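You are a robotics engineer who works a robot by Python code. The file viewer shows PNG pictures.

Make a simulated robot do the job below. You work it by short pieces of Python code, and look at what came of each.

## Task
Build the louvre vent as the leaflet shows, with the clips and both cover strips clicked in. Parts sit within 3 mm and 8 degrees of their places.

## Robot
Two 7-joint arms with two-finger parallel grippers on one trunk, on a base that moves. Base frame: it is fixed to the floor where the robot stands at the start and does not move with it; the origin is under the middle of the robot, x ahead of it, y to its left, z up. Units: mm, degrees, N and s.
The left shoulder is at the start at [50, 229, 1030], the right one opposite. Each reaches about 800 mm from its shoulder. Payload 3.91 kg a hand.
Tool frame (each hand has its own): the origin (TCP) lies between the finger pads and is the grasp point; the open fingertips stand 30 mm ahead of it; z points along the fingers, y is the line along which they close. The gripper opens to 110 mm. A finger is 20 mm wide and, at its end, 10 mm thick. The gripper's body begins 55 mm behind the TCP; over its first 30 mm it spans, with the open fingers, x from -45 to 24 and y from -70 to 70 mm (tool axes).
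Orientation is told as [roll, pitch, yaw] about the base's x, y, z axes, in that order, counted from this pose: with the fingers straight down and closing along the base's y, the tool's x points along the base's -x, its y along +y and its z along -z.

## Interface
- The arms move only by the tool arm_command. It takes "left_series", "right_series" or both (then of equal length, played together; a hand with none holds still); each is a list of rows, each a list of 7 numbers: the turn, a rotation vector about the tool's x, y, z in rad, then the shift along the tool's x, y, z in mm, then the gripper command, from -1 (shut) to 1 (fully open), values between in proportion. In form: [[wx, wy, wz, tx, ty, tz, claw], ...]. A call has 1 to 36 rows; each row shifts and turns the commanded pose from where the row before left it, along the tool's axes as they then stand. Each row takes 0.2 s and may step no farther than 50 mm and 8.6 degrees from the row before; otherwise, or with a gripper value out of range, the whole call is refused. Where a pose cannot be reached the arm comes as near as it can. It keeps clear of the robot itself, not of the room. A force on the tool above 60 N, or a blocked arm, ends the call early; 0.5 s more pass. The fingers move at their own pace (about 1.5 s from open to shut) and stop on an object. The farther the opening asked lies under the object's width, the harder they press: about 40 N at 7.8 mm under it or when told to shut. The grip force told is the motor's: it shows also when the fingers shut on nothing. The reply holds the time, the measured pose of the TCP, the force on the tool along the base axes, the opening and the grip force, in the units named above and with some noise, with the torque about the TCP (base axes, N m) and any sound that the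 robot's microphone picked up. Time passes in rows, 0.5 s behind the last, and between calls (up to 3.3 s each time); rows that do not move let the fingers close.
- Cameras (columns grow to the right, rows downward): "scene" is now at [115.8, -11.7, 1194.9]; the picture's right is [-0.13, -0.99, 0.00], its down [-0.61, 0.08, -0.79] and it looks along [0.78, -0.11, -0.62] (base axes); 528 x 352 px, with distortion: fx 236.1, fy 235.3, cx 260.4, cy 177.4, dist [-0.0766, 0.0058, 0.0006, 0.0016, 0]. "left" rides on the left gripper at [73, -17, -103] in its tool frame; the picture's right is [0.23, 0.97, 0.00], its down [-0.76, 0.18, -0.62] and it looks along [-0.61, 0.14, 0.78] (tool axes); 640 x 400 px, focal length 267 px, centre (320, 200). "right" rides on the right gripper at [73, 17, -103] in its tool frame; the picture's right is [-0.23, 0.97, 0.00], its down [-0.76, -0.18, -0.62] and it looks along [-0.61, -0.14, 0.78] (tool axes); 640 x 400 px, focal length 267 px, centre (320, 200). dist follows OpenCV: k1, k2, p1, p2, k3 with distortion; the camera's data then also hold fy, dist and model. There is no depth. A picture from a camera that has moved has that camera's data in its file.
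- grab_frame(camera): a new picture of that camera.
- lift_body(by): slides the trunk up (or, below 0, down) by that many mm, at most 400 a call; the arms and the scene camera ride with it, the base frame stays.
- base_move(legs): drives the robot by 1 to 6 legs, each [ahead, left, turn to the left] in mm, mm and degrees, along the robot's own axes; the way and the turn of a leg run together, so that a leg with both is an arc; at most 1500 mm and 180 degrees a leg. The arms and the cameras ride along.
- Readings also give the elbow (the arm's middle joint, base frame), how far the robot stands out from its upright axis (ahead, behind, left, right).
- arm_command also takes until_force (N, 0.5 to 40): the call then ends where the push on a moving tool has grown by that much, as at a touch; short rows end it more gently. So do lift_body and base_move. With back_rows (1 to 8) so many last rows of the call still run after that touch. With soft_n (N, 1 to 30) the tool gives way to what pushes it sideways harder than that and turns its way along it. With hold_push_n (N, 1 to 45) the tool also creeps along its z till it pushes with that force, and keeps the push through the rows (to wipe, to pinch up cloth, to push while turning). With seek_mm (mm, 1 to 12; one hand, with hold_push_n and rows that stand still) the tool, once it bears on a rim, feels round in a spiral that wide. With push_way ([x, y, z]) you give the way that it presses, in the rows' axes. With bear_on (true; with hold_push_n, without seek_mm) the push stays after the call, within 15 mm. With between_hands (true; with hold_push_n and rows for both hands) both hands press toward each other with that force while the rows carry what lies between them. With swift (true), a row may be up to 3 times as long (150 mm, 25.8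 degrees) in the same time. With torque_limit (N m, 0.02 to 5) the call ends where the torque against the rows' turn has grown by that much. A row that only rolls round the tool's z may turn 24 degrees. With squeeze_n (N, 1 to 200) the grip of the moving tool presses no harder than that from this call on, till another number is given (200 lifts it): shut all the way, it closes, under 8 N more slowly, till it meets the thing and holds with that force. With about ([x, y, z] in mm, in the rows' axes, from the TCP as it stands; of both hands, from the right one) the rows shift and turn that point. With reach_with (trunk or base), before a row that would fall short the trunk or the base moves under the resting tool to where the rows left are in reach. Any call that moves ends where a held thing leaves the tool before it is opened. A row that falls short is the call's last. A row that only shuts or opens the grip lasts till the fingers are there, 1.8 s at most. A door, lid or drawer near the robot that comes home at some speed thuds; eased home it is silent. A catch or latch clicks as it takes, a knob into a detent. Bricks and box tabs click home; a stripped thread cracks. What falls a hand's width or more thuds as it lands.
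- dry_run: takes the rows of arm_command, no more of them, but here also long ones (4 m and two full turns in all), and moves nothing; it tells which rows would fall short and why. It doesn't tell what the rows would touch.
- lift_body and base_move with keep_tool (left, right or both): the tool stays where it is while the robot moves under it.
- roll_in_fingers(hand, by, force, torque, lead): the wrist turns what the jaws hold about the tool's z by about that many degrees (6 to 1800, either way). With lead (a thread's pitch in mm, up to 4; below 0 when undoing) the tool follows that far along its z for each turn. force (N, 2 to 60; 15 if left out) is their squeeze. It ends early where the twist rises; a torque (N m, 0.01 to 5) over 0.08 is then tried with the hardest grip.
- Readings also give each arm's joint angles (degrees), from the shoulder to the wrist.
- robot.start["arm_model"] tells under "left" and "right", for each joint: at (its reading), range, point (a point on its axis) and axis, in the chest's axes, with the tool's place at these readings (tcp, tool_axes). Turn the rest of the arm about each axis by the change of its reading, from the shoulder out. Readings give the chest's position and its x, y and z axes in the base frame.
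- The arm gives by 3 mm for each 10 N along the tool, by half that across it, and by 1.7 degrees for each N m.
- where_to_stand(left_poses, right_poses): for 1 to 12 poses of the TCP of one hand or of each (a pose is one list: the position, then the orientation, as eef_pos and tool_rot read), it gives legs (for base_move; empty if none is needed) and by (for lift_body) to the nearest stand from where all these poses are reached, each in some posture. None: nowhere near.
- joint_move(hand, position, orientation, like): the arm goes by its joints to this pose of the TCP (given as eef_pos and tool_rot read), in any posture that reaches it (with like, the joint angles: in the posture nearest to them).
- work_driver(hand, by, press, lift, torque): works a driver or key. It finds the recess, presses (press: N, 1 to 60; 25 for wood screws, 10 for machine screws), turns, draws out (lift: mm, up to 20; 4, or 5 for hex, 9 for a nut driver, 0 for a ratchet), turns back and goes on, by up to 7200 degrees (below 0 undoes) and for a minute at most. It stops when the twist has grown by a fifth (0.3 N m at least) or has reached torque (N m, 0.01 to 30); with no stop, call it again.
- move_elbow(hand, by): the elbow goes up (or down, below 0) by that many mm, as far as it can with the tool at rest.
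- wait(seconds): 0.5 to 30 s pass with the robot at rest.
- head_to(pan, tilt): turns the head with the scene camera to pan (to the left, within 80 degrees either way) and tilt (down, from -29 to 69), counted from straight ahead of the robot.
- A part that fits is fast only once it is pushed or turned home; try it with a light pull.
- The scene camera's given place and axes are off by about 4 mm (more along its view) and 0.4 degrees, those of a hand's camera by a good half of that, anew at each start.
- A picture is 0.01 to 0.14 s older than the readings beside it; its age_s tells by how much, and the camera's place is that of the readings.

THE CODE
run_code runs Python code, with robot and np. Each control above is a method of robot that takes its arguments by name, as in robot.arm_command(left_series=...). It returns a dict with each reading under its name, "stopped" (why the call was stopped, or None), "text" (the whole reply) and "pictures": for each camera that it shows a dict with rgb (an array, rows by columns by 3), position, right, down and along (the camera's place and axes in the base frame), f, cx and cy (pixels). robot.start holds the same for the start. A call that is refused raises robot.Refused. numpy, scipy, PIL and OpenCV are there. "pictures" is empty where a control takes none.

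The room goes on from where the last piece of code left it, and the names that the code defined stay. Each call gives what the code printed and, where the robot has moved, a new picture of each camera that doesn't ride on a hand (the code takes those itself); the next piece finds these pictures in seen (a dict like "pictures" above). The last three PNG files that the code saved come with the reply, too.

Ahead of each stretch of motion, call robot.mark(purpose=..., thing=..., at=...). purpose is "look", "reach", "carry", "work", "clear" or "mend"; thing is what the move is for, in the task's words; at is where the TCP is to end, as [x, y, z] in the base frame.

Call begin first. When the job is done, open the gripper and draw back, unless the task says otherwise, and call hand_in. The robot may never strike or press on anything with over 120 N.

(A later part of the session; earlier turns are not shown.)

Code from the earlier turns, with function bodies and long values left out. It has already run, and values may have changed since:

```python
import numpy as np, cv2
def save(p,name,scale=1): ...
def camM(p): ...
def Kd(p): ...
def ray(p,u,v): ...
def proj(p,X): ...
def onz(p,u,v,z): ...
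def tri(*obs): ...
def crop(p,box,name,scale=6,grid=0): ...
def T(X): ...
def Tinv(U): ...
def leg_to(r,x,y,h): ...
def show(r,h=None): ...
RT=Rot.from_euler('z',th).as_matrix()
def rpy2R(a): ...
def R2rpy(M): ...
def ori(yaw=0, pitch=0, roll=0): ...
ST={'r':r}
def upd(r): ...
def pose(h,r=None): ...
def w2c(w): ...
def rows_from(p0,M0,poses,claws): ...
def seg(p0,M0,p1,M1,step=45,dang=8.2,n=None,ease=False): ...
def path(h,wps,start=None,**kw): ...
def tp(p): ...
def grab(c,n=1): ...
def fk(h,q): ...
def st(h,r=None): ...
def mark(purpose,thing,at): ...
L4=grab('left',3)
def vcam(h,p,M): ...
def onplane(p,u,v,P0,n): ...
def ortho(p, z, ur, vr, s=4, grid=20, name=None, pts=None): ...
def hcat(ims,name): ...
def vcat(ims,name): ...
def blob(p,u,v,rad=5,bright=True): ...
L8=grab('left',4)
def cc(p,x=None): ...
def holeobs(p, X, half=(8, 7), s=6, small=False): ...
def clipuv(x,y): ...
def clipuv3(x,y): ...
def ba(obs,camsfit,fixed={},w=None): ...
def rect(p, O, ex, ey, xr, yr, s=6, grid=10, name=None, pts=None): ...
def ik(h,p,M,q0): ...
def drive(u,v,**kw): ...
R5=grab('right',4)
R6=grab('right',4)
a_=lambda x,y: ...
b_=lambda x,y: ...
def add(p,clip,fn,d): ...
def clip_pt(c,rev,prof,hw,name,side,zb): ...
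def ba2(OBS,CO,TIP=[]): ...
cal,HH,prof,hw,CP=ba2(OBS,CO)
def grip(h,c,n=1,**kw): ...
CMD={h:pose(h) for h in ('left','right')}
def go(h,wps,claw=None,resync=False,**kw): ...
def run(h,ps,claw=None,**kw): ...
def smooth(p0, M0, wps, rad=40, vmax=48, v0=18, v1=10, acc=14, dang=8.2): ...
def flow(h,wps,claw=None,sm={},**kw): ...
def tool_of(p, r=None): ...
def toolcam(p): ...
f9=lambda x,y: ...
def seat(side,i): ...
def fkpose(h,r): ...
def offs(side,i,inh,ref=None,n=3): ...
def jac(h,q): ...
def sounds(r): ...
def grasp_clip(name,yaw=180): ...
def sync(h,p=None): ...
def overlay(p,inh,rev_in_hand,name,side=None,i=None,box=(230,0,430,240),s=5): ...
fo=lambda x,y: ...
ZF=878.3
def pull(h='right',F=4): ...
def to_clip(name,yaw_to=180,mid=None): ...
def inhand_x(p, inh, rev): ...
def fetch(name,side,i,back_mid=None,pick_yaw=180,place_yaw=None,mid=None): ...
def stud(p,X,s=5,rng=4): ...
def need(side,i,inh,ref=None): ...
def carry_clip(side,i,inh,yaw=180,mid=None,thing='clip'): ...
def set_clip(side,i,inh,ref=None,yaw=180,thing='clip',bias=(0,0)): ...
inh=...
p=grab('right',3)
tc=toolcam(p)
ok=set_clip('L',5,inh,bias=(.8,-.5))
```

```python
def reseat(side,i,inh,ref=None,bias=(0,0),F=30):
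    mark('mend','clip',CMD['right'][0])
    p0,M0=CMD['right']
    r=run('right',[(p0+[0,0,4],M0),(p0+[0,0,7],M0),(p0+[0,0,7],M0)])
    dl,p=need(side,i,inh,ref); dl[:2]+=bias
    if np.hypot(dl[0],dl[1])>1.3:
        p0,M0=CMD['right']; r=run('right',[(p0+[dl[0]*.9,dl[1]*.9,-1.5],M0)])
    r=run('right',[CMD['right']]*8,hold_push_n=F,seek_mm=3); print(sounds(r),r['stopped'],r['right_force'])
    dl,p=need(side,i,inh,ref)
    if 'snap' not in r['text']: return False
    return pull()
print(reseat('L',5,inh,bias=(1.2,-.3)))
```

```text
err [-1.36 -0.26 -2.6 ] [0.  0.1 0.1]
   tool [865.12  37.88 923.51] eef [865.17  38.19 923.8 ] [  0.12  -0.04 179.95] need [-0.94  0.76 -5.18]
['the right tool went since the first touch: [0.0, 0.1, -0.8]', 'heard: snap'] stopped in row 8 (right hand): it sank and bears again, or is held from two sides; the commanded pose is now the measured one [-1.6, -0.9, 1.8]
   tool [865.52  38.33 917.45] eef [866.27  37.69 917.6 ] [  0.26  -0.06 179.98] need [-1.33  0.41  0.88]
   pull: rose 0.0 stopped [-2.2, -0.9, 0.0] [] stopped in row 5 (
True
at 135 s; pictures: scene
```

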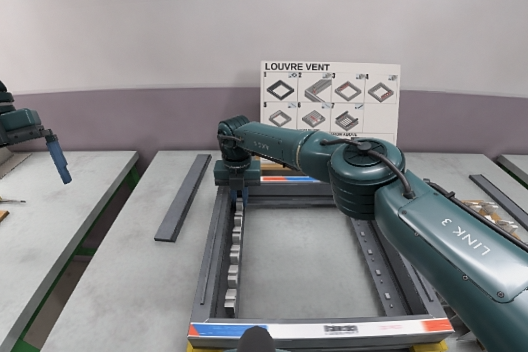

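```python
mark('work','clip',CMD['right'][0])
p0,M0=CMD['right']; z0=pose('right')[0][2]
r=run('right',[(p0+[0,0,z],M0) for z in np.arange(1,15)*.55],until_force=9); st('right'); print(pose('right')[0][2]-z0)
```

```text
err [ 2.68  1.28 -0.7 ] [ 0.1 -0.  -0. ]
right t 138.0 pos [868.95  38.97 924.6 ] rpy [  0.   -0.1 179.8] F [-0.15  0.48  0.1 ] tq [-0.01, -0.01, 0.01] w 15.0 gf 40.0 q [88.5, -13.9, -108.4, 29.9, -74.9, 79.9, 42.8] stop None
    right joints allow a turn about the tool's z of: [130.0, -210.0]
    heard: pop
7.0
at 138 s; pictures: scene
```

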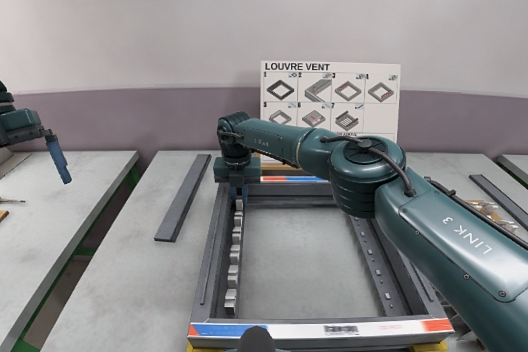

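```python
def pull(h='right',F=2.5):
    p0,M0=CMD[h]; z0=pose(h)[0][2]
    r=run(h,[(p0+[0,0,z],M0) for z in np.arange(1,10)*.55],until_force=F)
    print('   pull: rose',round(pose(h)[0][2]-z0,2),'stopped' if r['stopped'] else 'FREE',r[h+'_force'],sounds(r),(r['stopped'] or '')[:18])
    return bool(r['stopped']) and 'pop' not in r['text']
mark('mend','clip',CMD['right'][0]-[2,1,7])
dl,p=need('L',5,inh); dl[:2]+=(1.2,-.3)
p0,M0=CMD['right']; r=run('right',[(p0+[dl[0]*.9,dl[1]*.9,-1.5],M0)])
r=run('right',[CMD['right']]*8,hold_push_n=30,seek_mm=3); print(sounds(r),r['stopped'],r['right_force'])
dl,p=need('L',5,inh)
if 'snap' in r['text']: print(pull())
```

```text
tool [867.55  38.9  925.23] eef [868.95  38.97 924.6 ] [  0.04  -0.13 179.92] need [-3.31 -0.32 -6.9 ]
   err [ 0.14  1.28 -0.3 ] [ 0.1 -0.1 -0. ]
['the right tool went since the first touch: [0.4, 0.4, -0.8]', 'heard: snap'] stopped in row 8 (right hand): it sank and bears again, or is held from two sides; the commanded pose is now the measured one [-1.2, -0.3, 2.3]
   tool [865.8   38.58 917.43] eef [866.88  37.91 917.8 ] [  0.04  -0.05 179.84] need [-1.62  0.    0.9 ]
   pull: rose 0.0 stopped [-0.5, -0.4, -0.9] [] stopped in row 1 (
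True
at 142 s; pictures: scene
```

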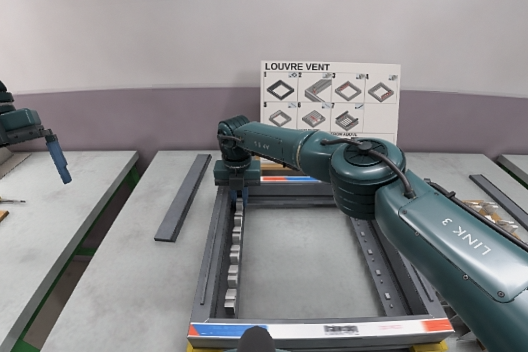

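```python
def pull(h='right',F=2.5):
    p0,M0=CMD[h]; z0=pose(h)[0][2]
    F=float(np.clip(F+ST['r'][h+'_force'][2],1.8,6))
    r=run(h,[(p0+[0,0,z],M0) for z in np.arange(1,11)*.55],until_force=F)
    print('   pull',F,': rose',round(pose(h)[0][2]-z0,2),'stopped' if r['stopped'] else 'FREE',r[h+'_force'],sounds(r),(r['stopped'] or '')[:18])
    return bool(r['stopped']) and 'pop' not in r['text']
mark('work','clip',CMD['right'][0])
ok=pull()
if ok:
    p0,M0=CMD['right']
    mark('clear','clip',[830,-60,1015])
    grip('right',w2c(21))
    ps=smooth(p0,M0,[(p0+[0,-1,95],M0,35),((835,-90,1015),ori(180))],v1=20)
    r=run('right',ps,[w2c(21 if q[2]<985 else 31) for q,_ in ps]); st('right')
    RL=grab('right',3); save(RL,'a.png',2)
    mark('reach','clip',[835,-326,1015])
    r=drive(290,-251); sync('right'); sync('left'); st('right')
```

```text
pull 1.8 : rose 0.0 stopped [-1.3, -1.1, 0.4] [] stopped in row 3 (
   err [0.63 0.74 1.9 ] [-0.  -0.1 -0.3]
right t 144.9 pos [ 835.63  -89.26 1016.9 ] rpy [  0.    0.1 179.7] F [ 0.64 -1.18  0.2 ] tq [0.02, -0.02, -0.01] w 30.8 gf 0.0 q [102.8, 17.1, -105.8, 71.9, -74.6, 82.7, 52.3] stop None
    right joints allow a turn about the tool's z of: [120.0, -220.0]
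leg [  -2.8 -236.     0.1] base [ 287.99 -239.15    0.  ] 19.5 chest [ 287.25 -241.22 1178.3 ] None
right t 147.6 pos [ 832.81 -319.52 1017.5 ] rpy [  0.1   0.  179.7] F [-0.27  0.73 -0.5 ] tq [-0.03, -0.01, 0.0] w 30.8 gf 0.1 q [102.7, 17.0, -105.8, 71.6, -74.6, 82.8, 52.2] stop None
at 148 s; pictures: scene, a.png
```

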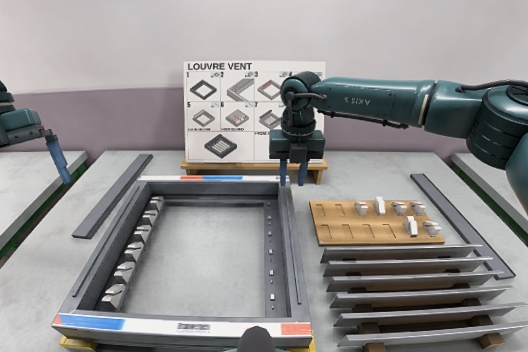

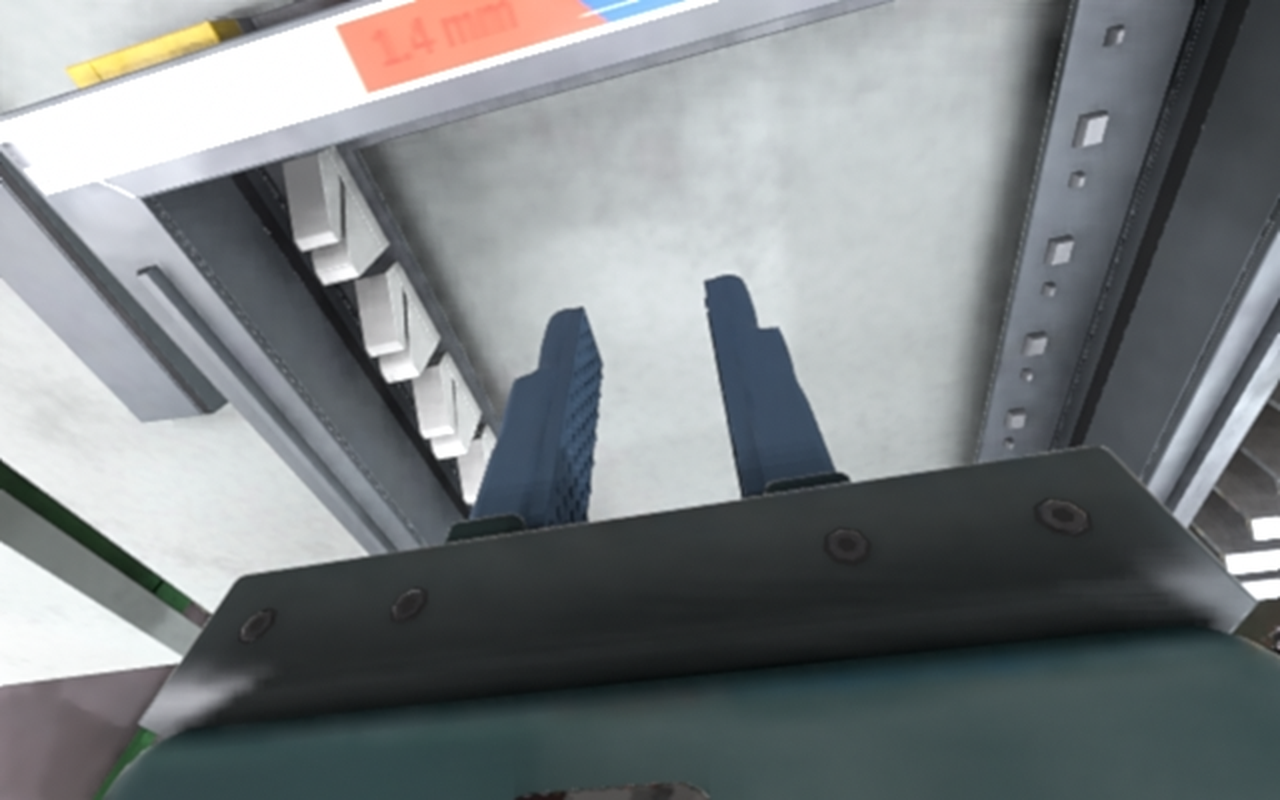

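```python
p=grab('right',3)
for i in (2,3,4): print(stud(cc(p),HH[('R',i)],rng=6))
def to_clip(name,yaw_to=180,mid=None):
    c=CP[name]; g=np.array([c[0],c[1],899.])
    p0,M0=CMD['right']; wps=[]
    if p0[2]<990:
        mark('clear','clip',[p0[0],p0[1],1000])
        grip('right',w2c(21))
        inw=-1 if p0[1]>-115 else 1
        a=np.array([p0[0],p0[1]+inw*1.0,1008.]); wps=[(a,M0,28)]
    else: a=p0
    mark('reach','clip',g)
    b=np.array([g[0],g[1],1008.])
    if mid is not None: wps.append(((a+b)/2+[0,0,8],ori(mid)))
    wps+=[(b,ori(yaw_to),60),(g,ori(yaw_to))]
    ps=smooth(p0,M0,wps); ps+=[ps[-1]]*2
    cl=[w2c(21 if (abs(q[1]-p0[1])<30 and q[2]<985) else 31) for q,_ in ps]
    return run('right',ps,cl)
def grasp_clip(name,yaw=180):
    c=CP[name]; g=np.array([c[0],c[1],897.8])
    p=grab('right',2); q,M=tool_of(p); q=(q+pose('right')[0]-[.8,0,0])/2; d=g-q; print('at clip: off',-d,R2rpy(M))
    p0,M0=CMD['right']; d[0]=0 if abs(d[0])<2 else d[0]; d[2]=0 if abs(d[2])<2 else d[2]; d[1]=0 if abs(d[1])<1 else d[1]
    if np.any(d): r=run('right',[(p0+d*.9,M0)]*2,[w2c(26),-1])
    r=grip('right',-1)
    p2=grab('right',2); q,M=tool_of(p2); q=(q+pose('right')[0]-[.8,0,0])/2
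    inh=M.T@(np.array([c[0]-1,c[1],858.2])-q); inh[1]=0
    print('w',r['right_width'],'F',RT.T@np.array(r['right_force']),'in hand',inh)
    return inh,p,p2
```

```text
(array([-1.2, -0.2]), 0.83)
(array([-6. ,  2.4]), 0.16)
(array([-0.4, -0.4]), 0.86)
at 148 s; pictures: none, as the robot has not moved
```

```python
inh=fetch('N5','R',0)
```

```text
err [-1.16 -0.09 -3.7 ] [-0.1  0.2  0.2]
at clip: off [-2.07  0.39 -2.28] [   0.16   -0.07 -179.71]
   err [-1.64  0.81 -2.55] [-0.   0.2  0.2]
w 15.0 F [0.8  0.46 0.2 ] in hand [-0.93  0.   39.94]
   err [ 0.1  -1.13  3.16] [ 0.1  -0.   -0.25]
right t 154.9 pos [ 603.87 -265.93  943.4 ] rpy [ -0.1   0.  179.6] F [-0.26 -0.12 -0.4 ] tq [-0.03, 0.0, 0.03] w 15.0 gf 39.9 q [102.3, 18.1, -110.0, 120.3, -87.8, 70.1, 100.1] stop None
    right joints allow a turn about the tool's z of: [70.0, -270.0]
   edge -0.7 93.2
[-1.63  0.   39.94]
at 155 s; pictures: scene, a.png
```

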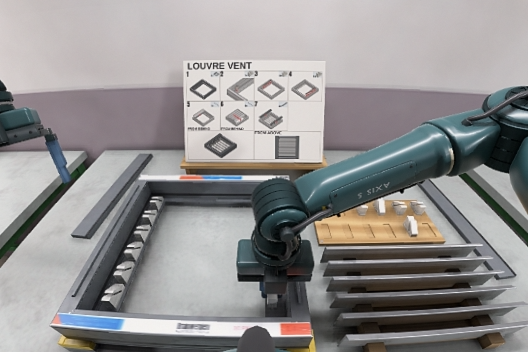

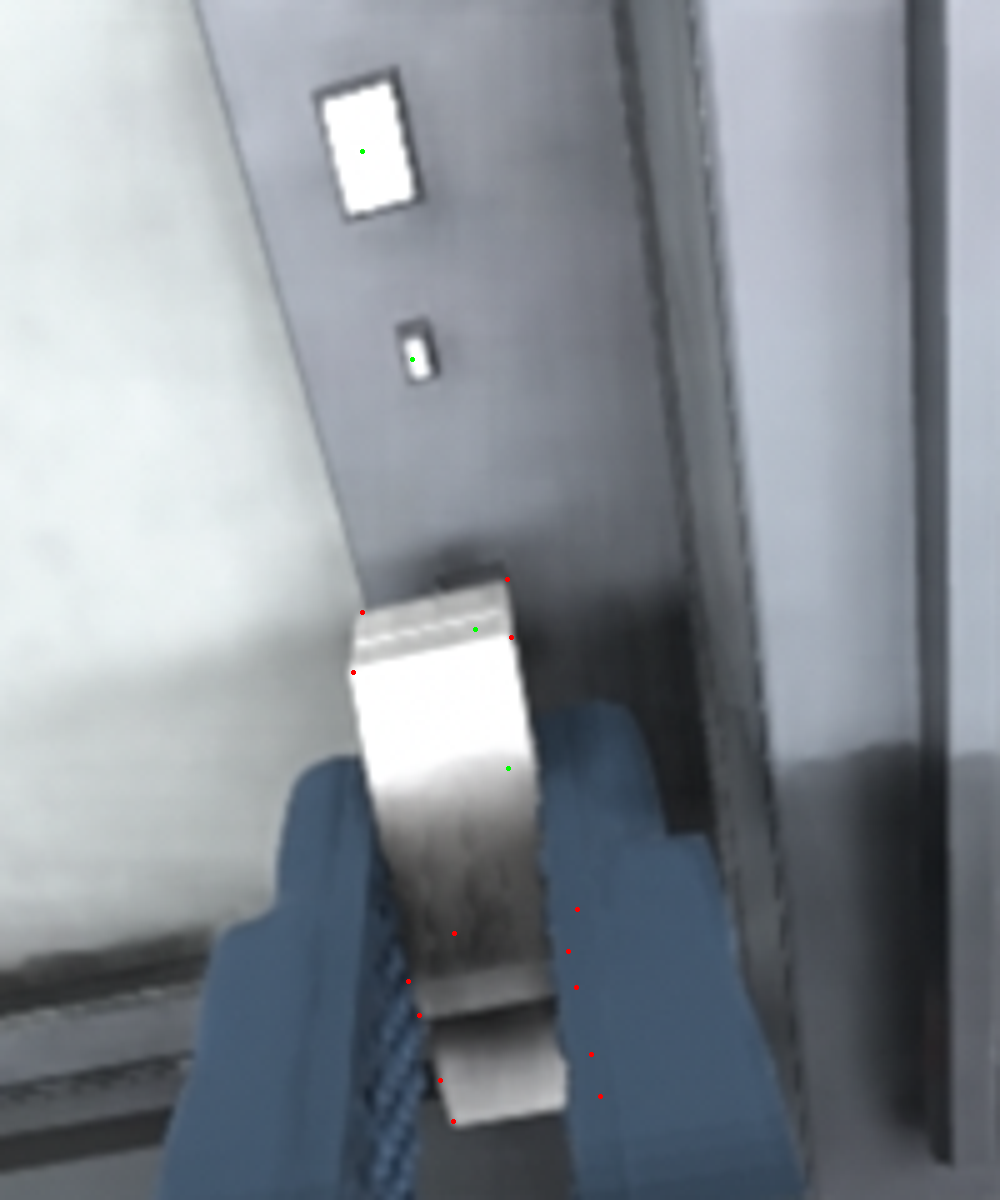

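```python
ok=set_clip('R',0,inh,ref=('R',1)); print(ok)
if ok: inh=fetch('N4','R',1)
```

```text
stud (array([-0.2, -0.4]), 0.85)   tool [ 603.84 -266.43  943.02] eef [ 603.87 -265.93  943.4 ] [ -0.15   0.09 179.81] need [ -0.63  -2.37 -24.78]
   err [3.59 0.08 1.64] [ 0.    0.   -0.25]
   stud (array([ 0.2, -0.2]), 0.85)   tool [ 605.46 -268.39  924.85] eef [ 606.78 -267.6   925.1 ] [  0.03   0.08 179.72] need [-1.84 -0.08 -6.6 ]
   err [ 1.95 -0.48  2.34] [ 0.    0.   -0.25]
['the right tool went since the first touch: [0.7, 0.2, -0.8]', 'heard: snap'] stopped in row 8 (right hand): it sank and bears again, or is held from two sides; the commanded pose is now the measured one
   stud (array([ 0.6, -0.2]), 0.84)   tool [ 604.19 -268.63  916.39] eef [ 606.09 -268.94  916.8 ] [  0.12  -0.09 179.8 ] need [-0.06  0.21  1.85]
   pull 1.9 : rose 0.0 stopped [0.2, 0.4, -1.1] [] stopped in row 3 (
True
   err [-1.18 -0.62 -0.2 ] [ 0.   0.  -0.2]
at clip: off [-3.14 -0.8  -0.1 ] [  0.02   0.16 179.85]
   err [ 0.34 -0.04 -0.7 ] [ 0.   0.1 -0.2]
w 15.1 F [-0.27 -0.75  0.9 ] in hand [-2.49  0.   40.15]
   err [-1.99 -0.01  2.45] [0.3  0.1  0.25]
right t 170.9 pos [ 648.36 -264.92  942.9 ] rpy [0.3 0.1 0.1] F [-0.25  0.19  0.  ] tq [0.01, -0.05, 0.02] w 15.1 gf 40.3 q [95.6, 20.0, -103.9, 112.0, -89.4, 76.6, -88.9] stop None
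    right joints allow a turn about the tool's z of: [260.0, -80.0]
   edge 0.8 53.9
[-1.69  0.   40.15]
at 171 s; pictures: scene, a.png
```

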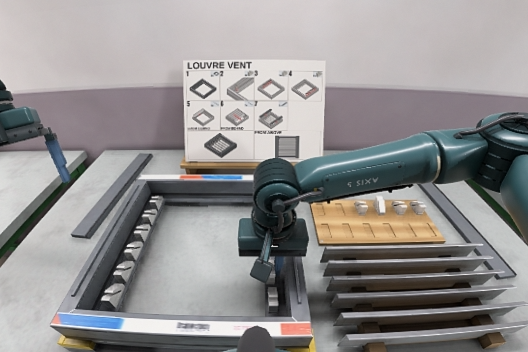

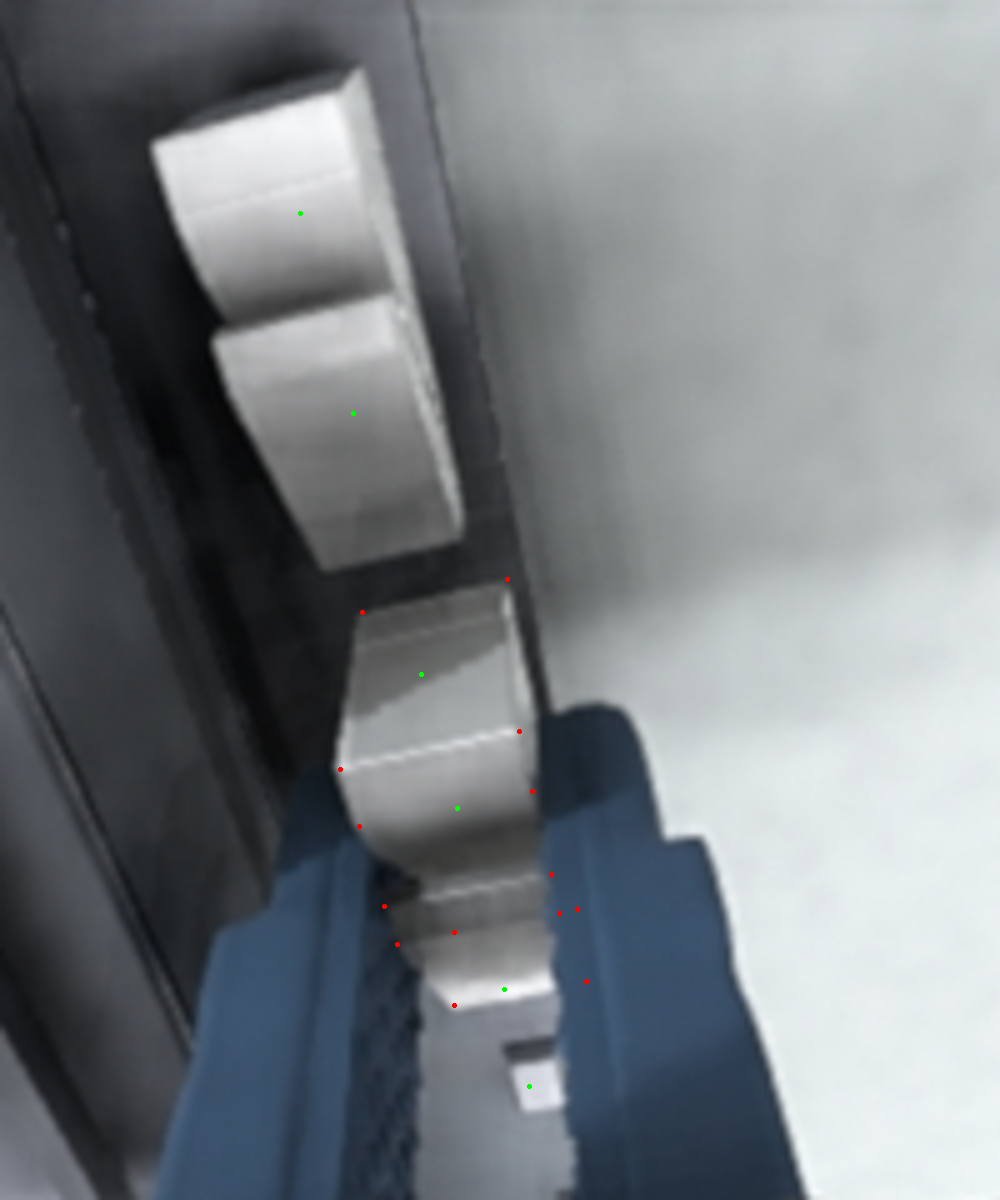

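```python
ok=set_clip('R',1,inh,yaw=360); print(ok)
if ok: inh=fetch('F3','R',2,back_mid=270)
```

```text
tool [ 648.33 -263.97  942.19] eef [ 648.36 -264.92  942.9 ] [0.46 0.22 0.06] need [  3.97  -4.78 -23.73]
   err [-0.2   1.46  0.38] [0.3  0.1  0.15]
   tool [ 652.44 -268.83  924.73] eef [ 653.23 -268.24  925.1 ] [ 0.47  0.23 -0.04] need [-0.13  0.08 -6.27]
['the right tool went since the first touch: [1.7, 0.5, -4.8]', 'heard: snap'] stopped in row 8 (right hand): it sank and bears again, or is held from two sides; the commanded pose is now the measured one
   tool [ 654.25 -268.32  917.62] eef [ 654.93 -268.52  917.  ] [ 0.09  0.03 -0.04] need [-2.08 -0.17  0.84]
   pull 5.2 : rose 0.0 stopped [-1.1, -0.5, -0.5] [] stopped in row 5 (
True
   err [ 0.98 -2.74  0.6 ] [-0.3  0.  -0.1]
at clip: off [-0.11 -2.45  1.52] [  0.37   0.04 179.97]
   err [ 1.57 -0.28  1.4 ] [-0.3  0.  -0.1]
w 14.9 F [ 0.41 -0.04  1.  ] in hand [-1.99  0.   42.31]
   err [-2.34  0.33 -2.11] [ 0.3   0.1  -0.05]
right t 191.7 pos [ 700.51 -264.72  940.5 ] rpy [ 0.3  0.1 -0.2] F [-0.13 -0.06 -0.2 ] tq [0.0, 0.0, -0.03] w 14.9 gf 40.1 q [93.6, 19.1, -102.1, 101.2, -88.7, 78.4, -98.3] stop None
    right joints allow a turn about the tool's z of: [270.0, -70.0]
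   edge -0.7 57.1
[-2.69  0.   42.31]
at 192 s; pictures: scene, a.png
```

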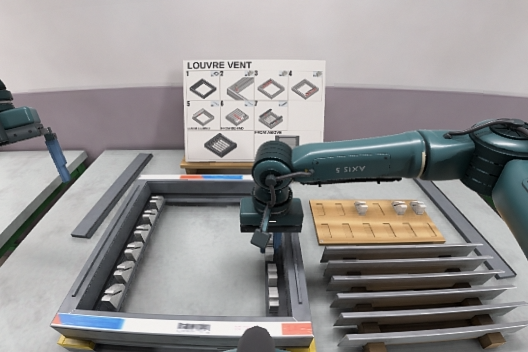

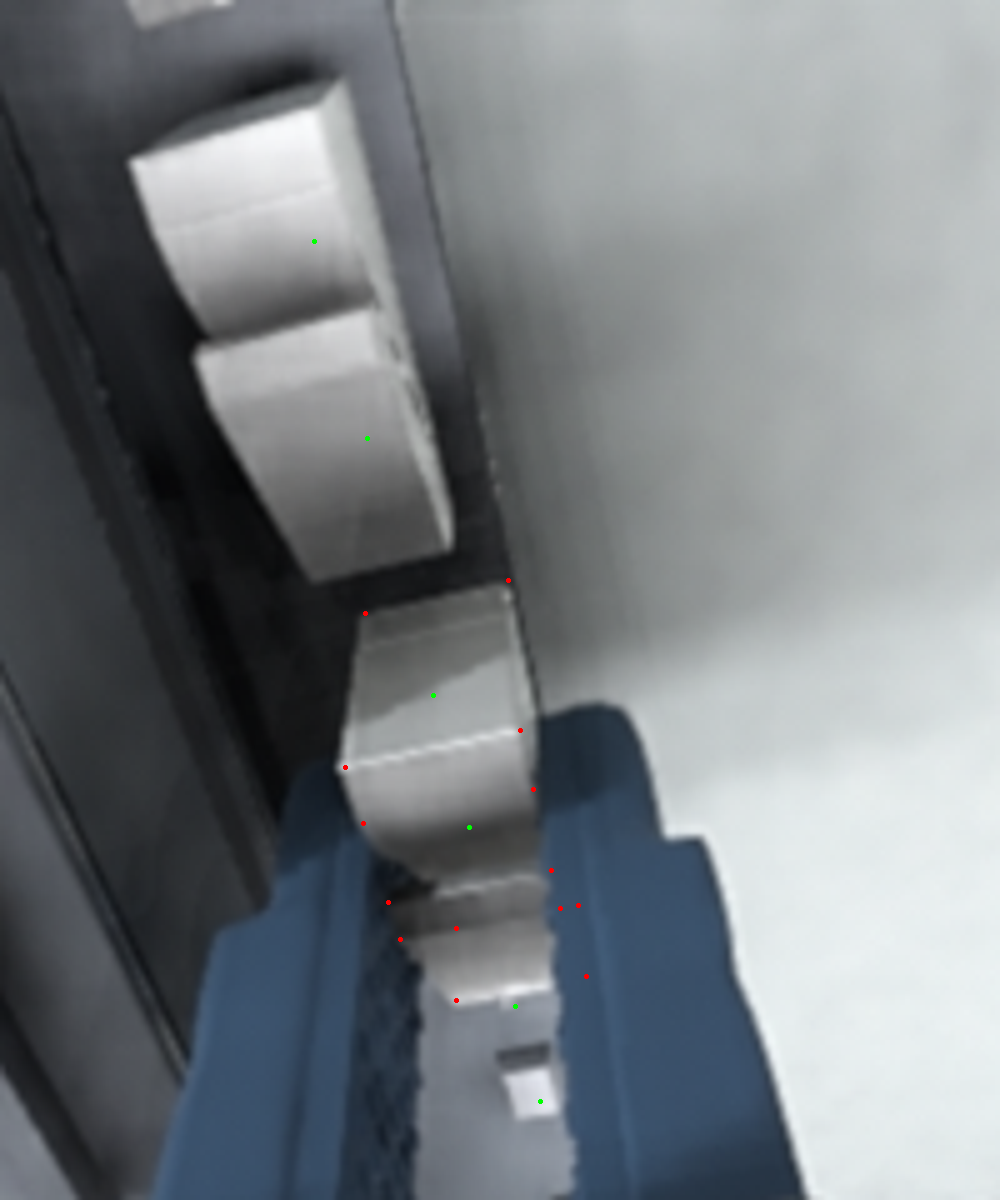

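```python
ok=set_clip('R',2,inh,yaw=360,bias=(1.2,0)); print(ok)
if ok: inh=fetch('F2','R',3,back_mid=270)
```

```text
tool [ 699.08 -264.41  940.26] eef [ 700.51 -264.72  940.5 ] [ 0.36  0.06 -0.08] need [  4.12  -4.42 -19.65]
   err [-1.73  0.11 -1.55] [ 0.3   0.1  -0.05]
   tool [ 705.35 -268.71  928.75] eef [ 705.4  -269.21  929.4 ] [ 0.48  0.2  -0.1 ] need [-2.05 -0.2  -8.14]
['the right tool went since the first touch: [-0.4, -0.4, -0.8]', 'heard: snap'] stopped in row 8 (right hand): it sank and bears again, or is held from two sides; the commanded pose is now the measured one
   tool [ 705.17 -269.25  919.4 ] eef [ 705.92 -269.82  920.  ] [ 0.22  0.11 -0.21] need [-1.94  0.54  1.21]
   pull 4.9 : rose 0.0 stopped [-0.6, 0.1, -0.7] [] stopped in row 5 (
True
   err [-1.27 -2.62 -2.6 ] [ 0.  -0.1  0. ]
at clip: off [-2.48 -3.26 -1.43] [  0.08   0.02 179.99]
   err [ 0.64 -2.25 -1.1 ] [ 0.  -0.1  0. ]
w 15.0 F [ 0.56 -0.52  1.1 ] in hand [-2.85  0.   39.84]
   err [ 0.17  2.09 -2.14] [ 0.1  -0.1   0.15]
right t 207.2 pos [ 761.87 -263.11  938.  ] rpy [  -0.1    0.1 -180. ] F [ 0.3  -0.64 -0.7 ] tq [-0.01, 0.01, -0.01] w 15.0 gf 40.6 q [96.6, 14.0, -108.5, 85.7, -82.0, 73.7, 69.5] stop None
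    right joints allow a turn about the tool's z of: [100.0, -240.0]
   edge 0.3 77.4
[-2.55  0.   39.84]
at 207 s; pictures: scene, a.png
```

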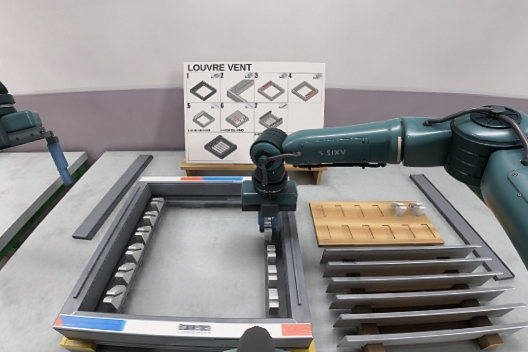

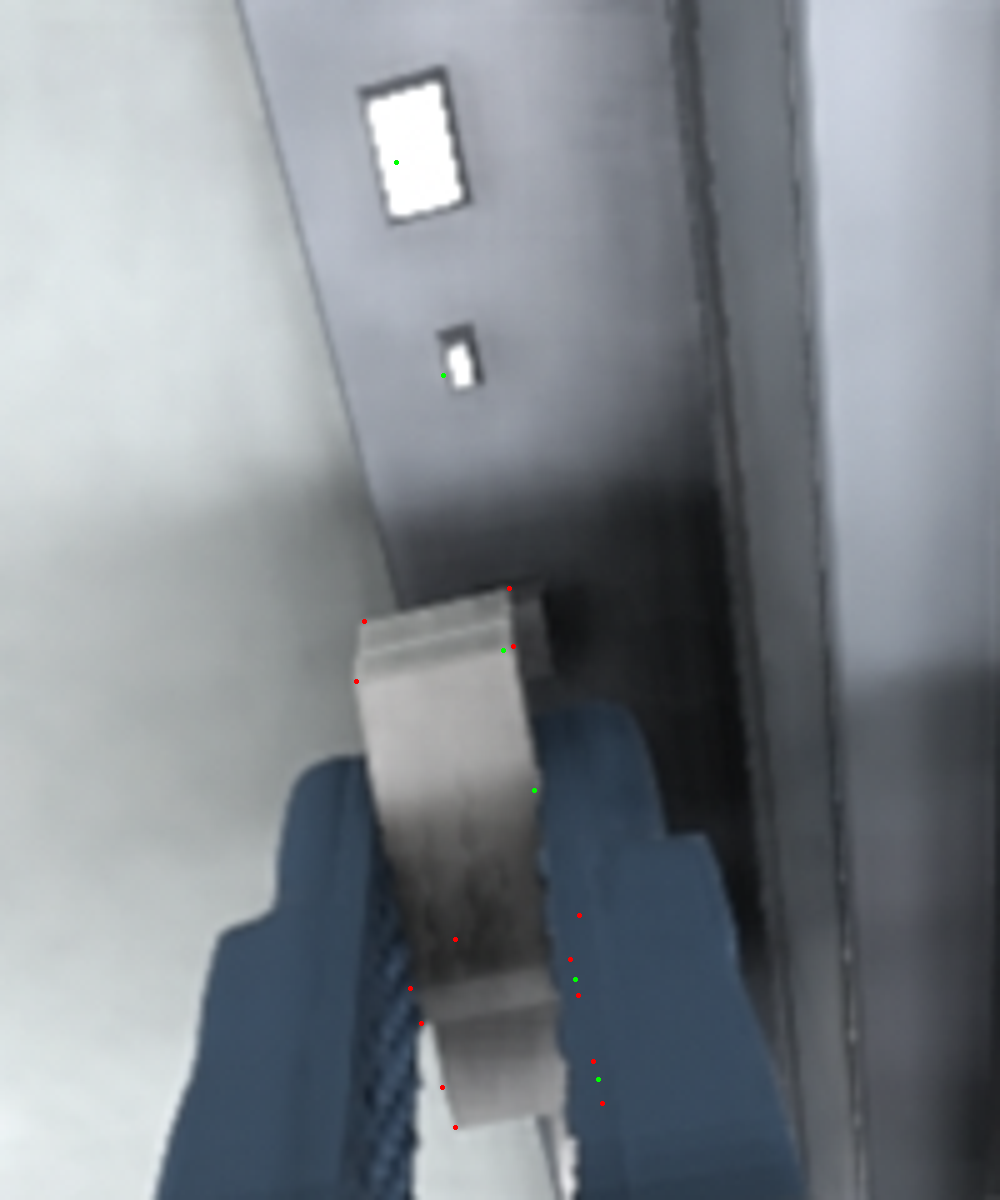

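```python
ok=set_clip('R',3,inh,ref=('R',4),bias=(.4,0)); print(ok)
if ok: inh=fetch('F4','R',4)
```

```text
stud (array([ 0.2, -1.8]), 0.85)   tool [ 761.03 -263.61  937.72] eef [ 761.87 -263.11  938.  ] [  -0.11    0.07 -179.97] need [ -0.49  -6.96 -19.58]
   err [ 1.06  1.01 -1.26] [-0.   -0.1   0.15]
   stud (array([-1., -1.]), 0.84)   tool [ 760.21 -269.92  927.49] eef [ 762.75 -270.21  927.3 ] [  0.11   0.08 179.99] need [-0.86  0.31 -9.34]
['the right tool went since the first touch: [-0.1, -0.3, -0.8]', 'heard: snap'] stopped in row 8 (right hand): it sank and bears again, or is held from two sides; the commanded pose is now the measured one
   stud (array([0.4, 0. ]), 0.83)   tool [ 761.34 -268.96  917.53] eef [ 761.24 -269.68  918.1 ] [   0.12    0.16 -179.97] need [-0.65  0.35  0.61]
   pull 5.2 : rose 0.0 stopped [-0.2, -0.1, -0.3] [] stopped in row 8 (
True
   err [2.97 0.07 0.  ] [0. 0. 0.]
at clip: off [ 2.11 -1.    1.14] [  0.14  -0.09 179.98]
   err [ 1.53 -2.15 -0.5 ] [ 0.1 -0.  -0.1]
w 15.1 F [0.59 1.06 0.4 ] in hand [ 0.15  0.   40.04]
   err [-0.22  0.18  2.36] [0.   0.   0.05]
right t 220.7 pos [ 810.48 -265.15  942.7 ] rpy [  0.    0.  179.9] F [-0.57  0.2  -0.4 ] tq [0.03, 0.01, -0.03] w 15.1 gf 40.1 q [95.5, 10.5, -107.7, 72.4, -79.5, 75.9, 59.8] stop None
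    right joints allow a turn about the tool's z of: [110.0, -230.0]
   edge -2.0 50.2
[-1.85  0.   40.04]
at 221 s; pictures: scene, a.png
```

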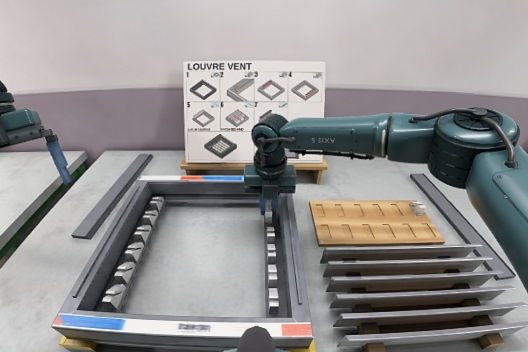

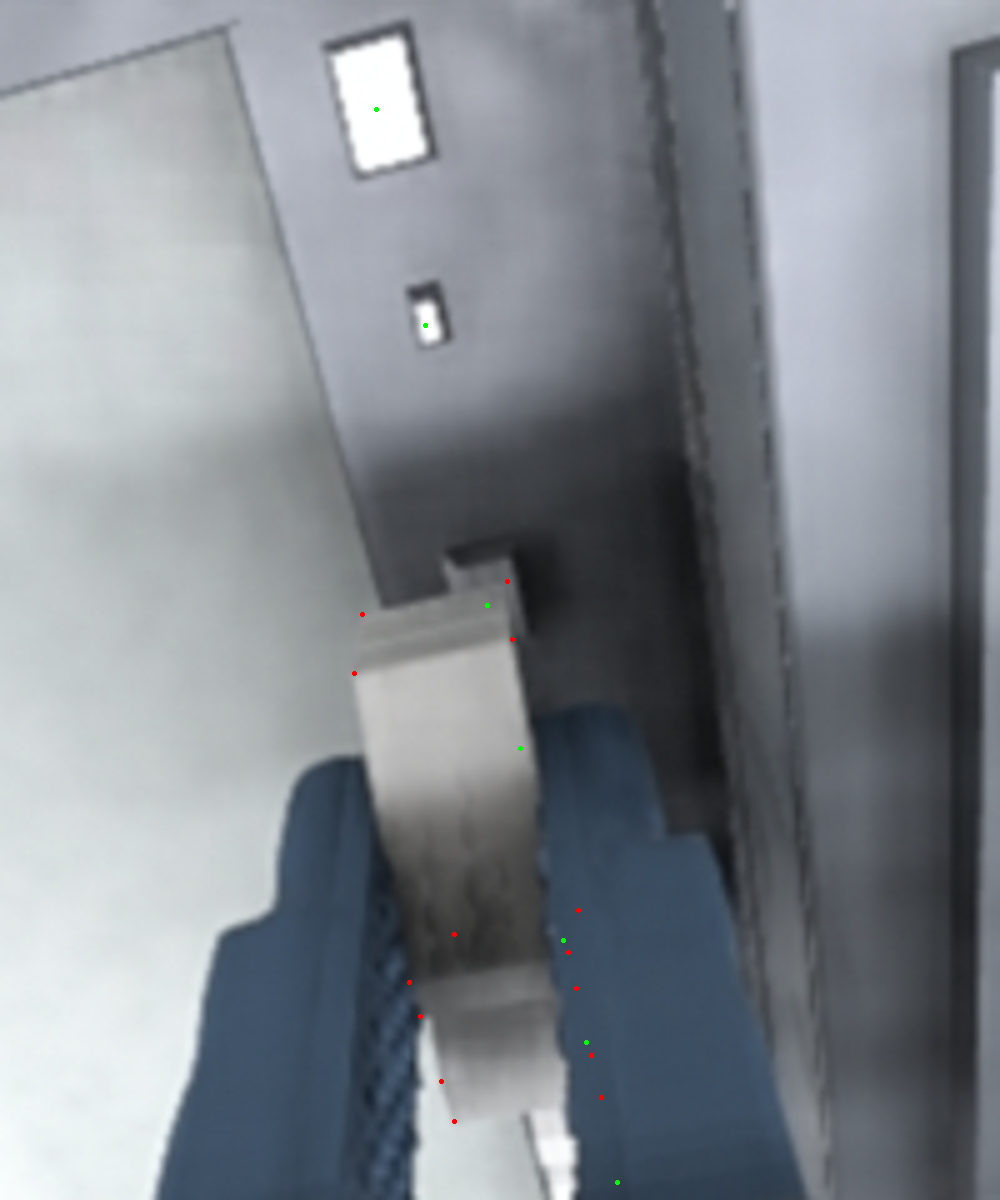

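```python
ok=set_clip('R',4,inh,ref=('R',5),bias=(.4,0)); print(ok)
if ok:
    r=to_clip('F5'); inh,p1,p2=grasp_clip('F5'); sync('right',p2); RF5=p2
    r=carry_clip('R',5,inh); st('right')
    p=grab('right',3); overlay(p,inh,False,'a.png','R',5); save(RF5,'b.png',2)
```

```text
stud (array([ 0. , -0.2]), 0.77)   tool [ 808.63 -264.56  942.04] eef [ 810.48 -265.15  942.7 ] [  0.     0.09 179.9 ] need [  3.    -4.47 -23.7 ]
   err [0.74 0.72 0.46] [0.   0.   0.15]
   stud (array([ 0. , -0.4]), 0.79)   tool [ 813.9  -268.04  924.69] eef [ 814.74 -268.99  925.1 ] [  0.01  -0.07 179.91] need [-2.16 -1.18 -6.36]
   err [-0.01  0.28 -0.44] [0.   0.   0.15]
['the right tool went since the first touch: [0.0, 0.5, -0.8]', 'heard: snap'] stopped in row 8 (right hand): it sank and bears again, or is held from two sides; the commanded pose is now the measured one
   stud (array([-0.6, -0.8]), 0.79)   tool [ 811.68 -269.85  916.97] eef [ 813.22 -270.58  916.7 ] [   0.18   -0.07 -179.97] need [-0.53  0.35  1.36]
   pull 5.4 : rose 0.0 stopped [-3.5, -2.1, 0.8] [] stopped in row 8 (
True
   err [-0.19  0.34 -0.9 ] [-0.1  0.1 -0.1]
at clip: off [-0.77  0.38 -0.33] [  0.14  -0.14 179.83]
w 15.4 F [-0.49 -0.78 -0.5 ] in hand [-0.18  0.   39.31]
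   err [1.6  0.13 3.99] [-0.1   0.1   0.05]
right t 234.9 pos [ 864.62 -265.34  943.6 ] rpy [  0.1  -0.1 179.9] F [ 0.05  0.73 -0.9 ] tq [0.02, -0.02, 0.01] w 15.4 gf 40.2 q [92.7, 3.3, -106.3, 51.9, -77.7, 79.1, 47.1] stop None
    right joints allow a turn about the tool's z of: [130.0, -220.0]
at 235 s; pictures: scene, a.png, b.png
```

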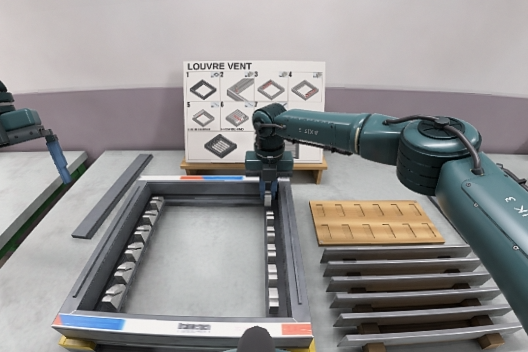

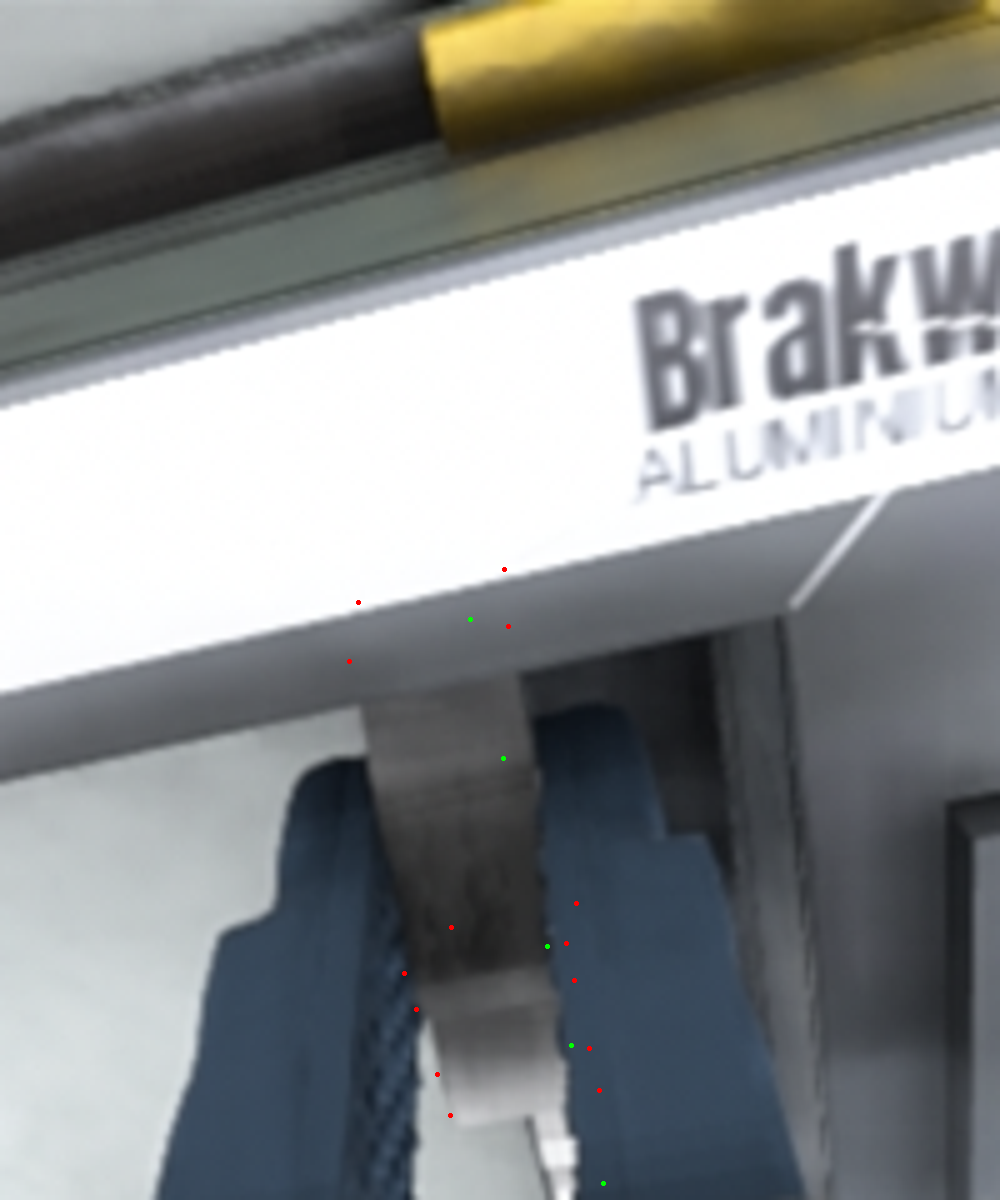

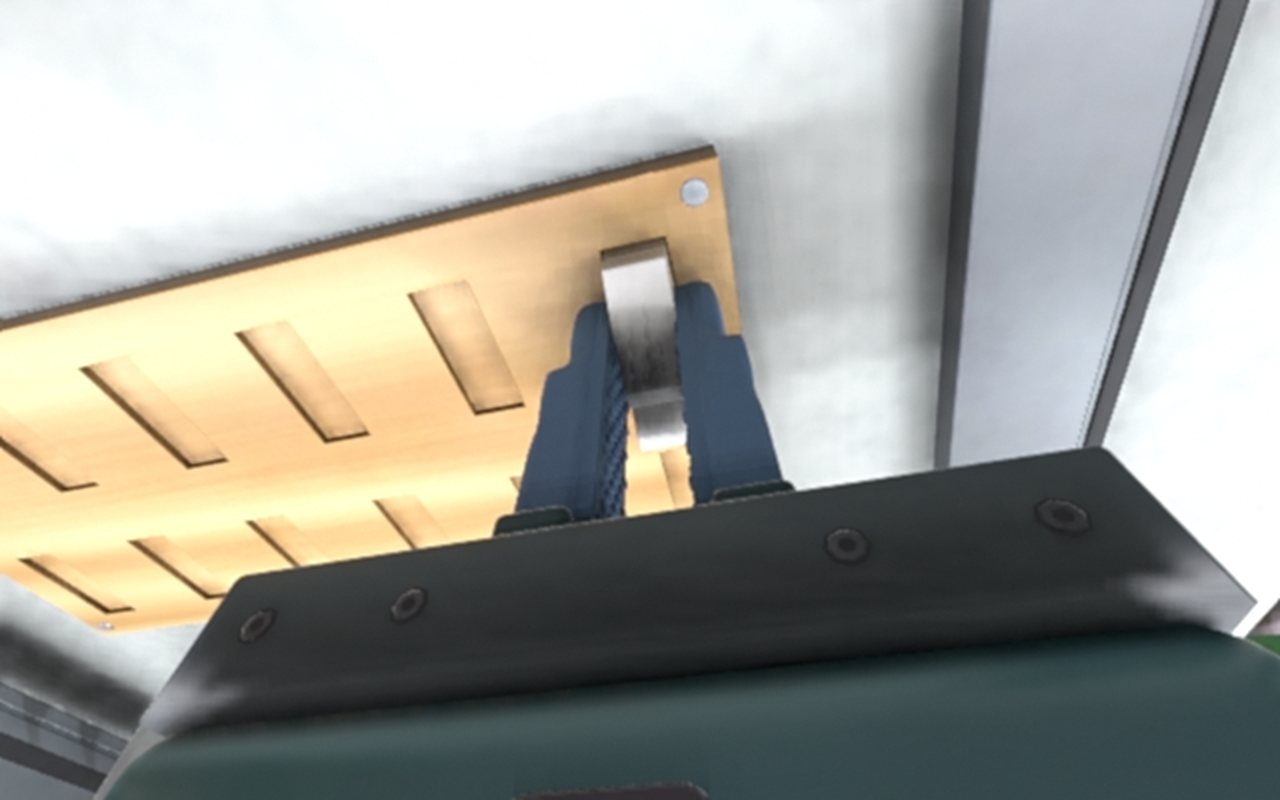

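```python
tc=toolcam(p)
X=onz(tc,*fo(453,1123),inh[2]-35)+[22.1,0,0]; print(X)
print('inner corner',onz(cc(p),*fo(790,610),942))
inh[0]=X[0]
ok=set_clip('R',5,inh,bias=(1.0,-.6)); print(ok)
```

```text
[-1.3  -8.11  4.31]
inner corner [ 890.61 -298.62  942.  ]
   tool [ 863.7  -266.3   943.44] eef [ 864.62 -265.34  943.6 ] [  0.07  -0.08 179.87] need [ -0.49  -2.62 -25.84]
   err [ 1.22 -0.3   4.13] [-0.1   0.1   0.05]
   tool [ 864.4  -268.99  925.54] eef [ 865.47 -268.93  925.9 ] [  0.09  -0.08 179.99] need [-1.2   0.09 -7.93]
['the right tool went since the first touch: [1.1, -1.8, -4.8]', 'heard: snap'] stopped in row 8 (right hand): it sank and bears again, or is held from two sides; the commanded pose is now the measured one
   tool [ 865.55 -269.68  917.68] eef [ 865.85 -270.55  918.3 ] [  0.18  -0.25 179.74] need [-2.23  0.83 -0.08]
   pull 6.0 : rose 0.0 stopped [-3.0, -1.8, 1.5] [] stopped in row 8 (
True
at 243 s; pictures: scene
```

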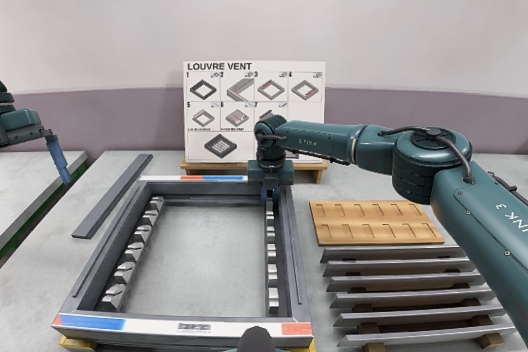

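```python
a=rect(cc(R6),(CP['N3'][0],CP['N3'][1]+8.2,858.2),(1,0,0),(0,0,1),(-28,28),(-5,42),14,5)
b=rect(cc(L8),(CP['N3'][0],CP['N3'][1]+8.2,858.2),(1,0,0),(0,0,1),(-28,28),(-5,42),14,5)
hcat([a,b],'a.png')
hcat([rect(cc(p),(0,-386,0),(1,0,0),(0,0,1),(520,780),(835,965),3,20) for p in (R5,L4)],'b.png')
crop(R5,(250,130,390,270),'c.png',9,10)
```

```text
at 243 s; pictures: a.png, b.png, c.png
```

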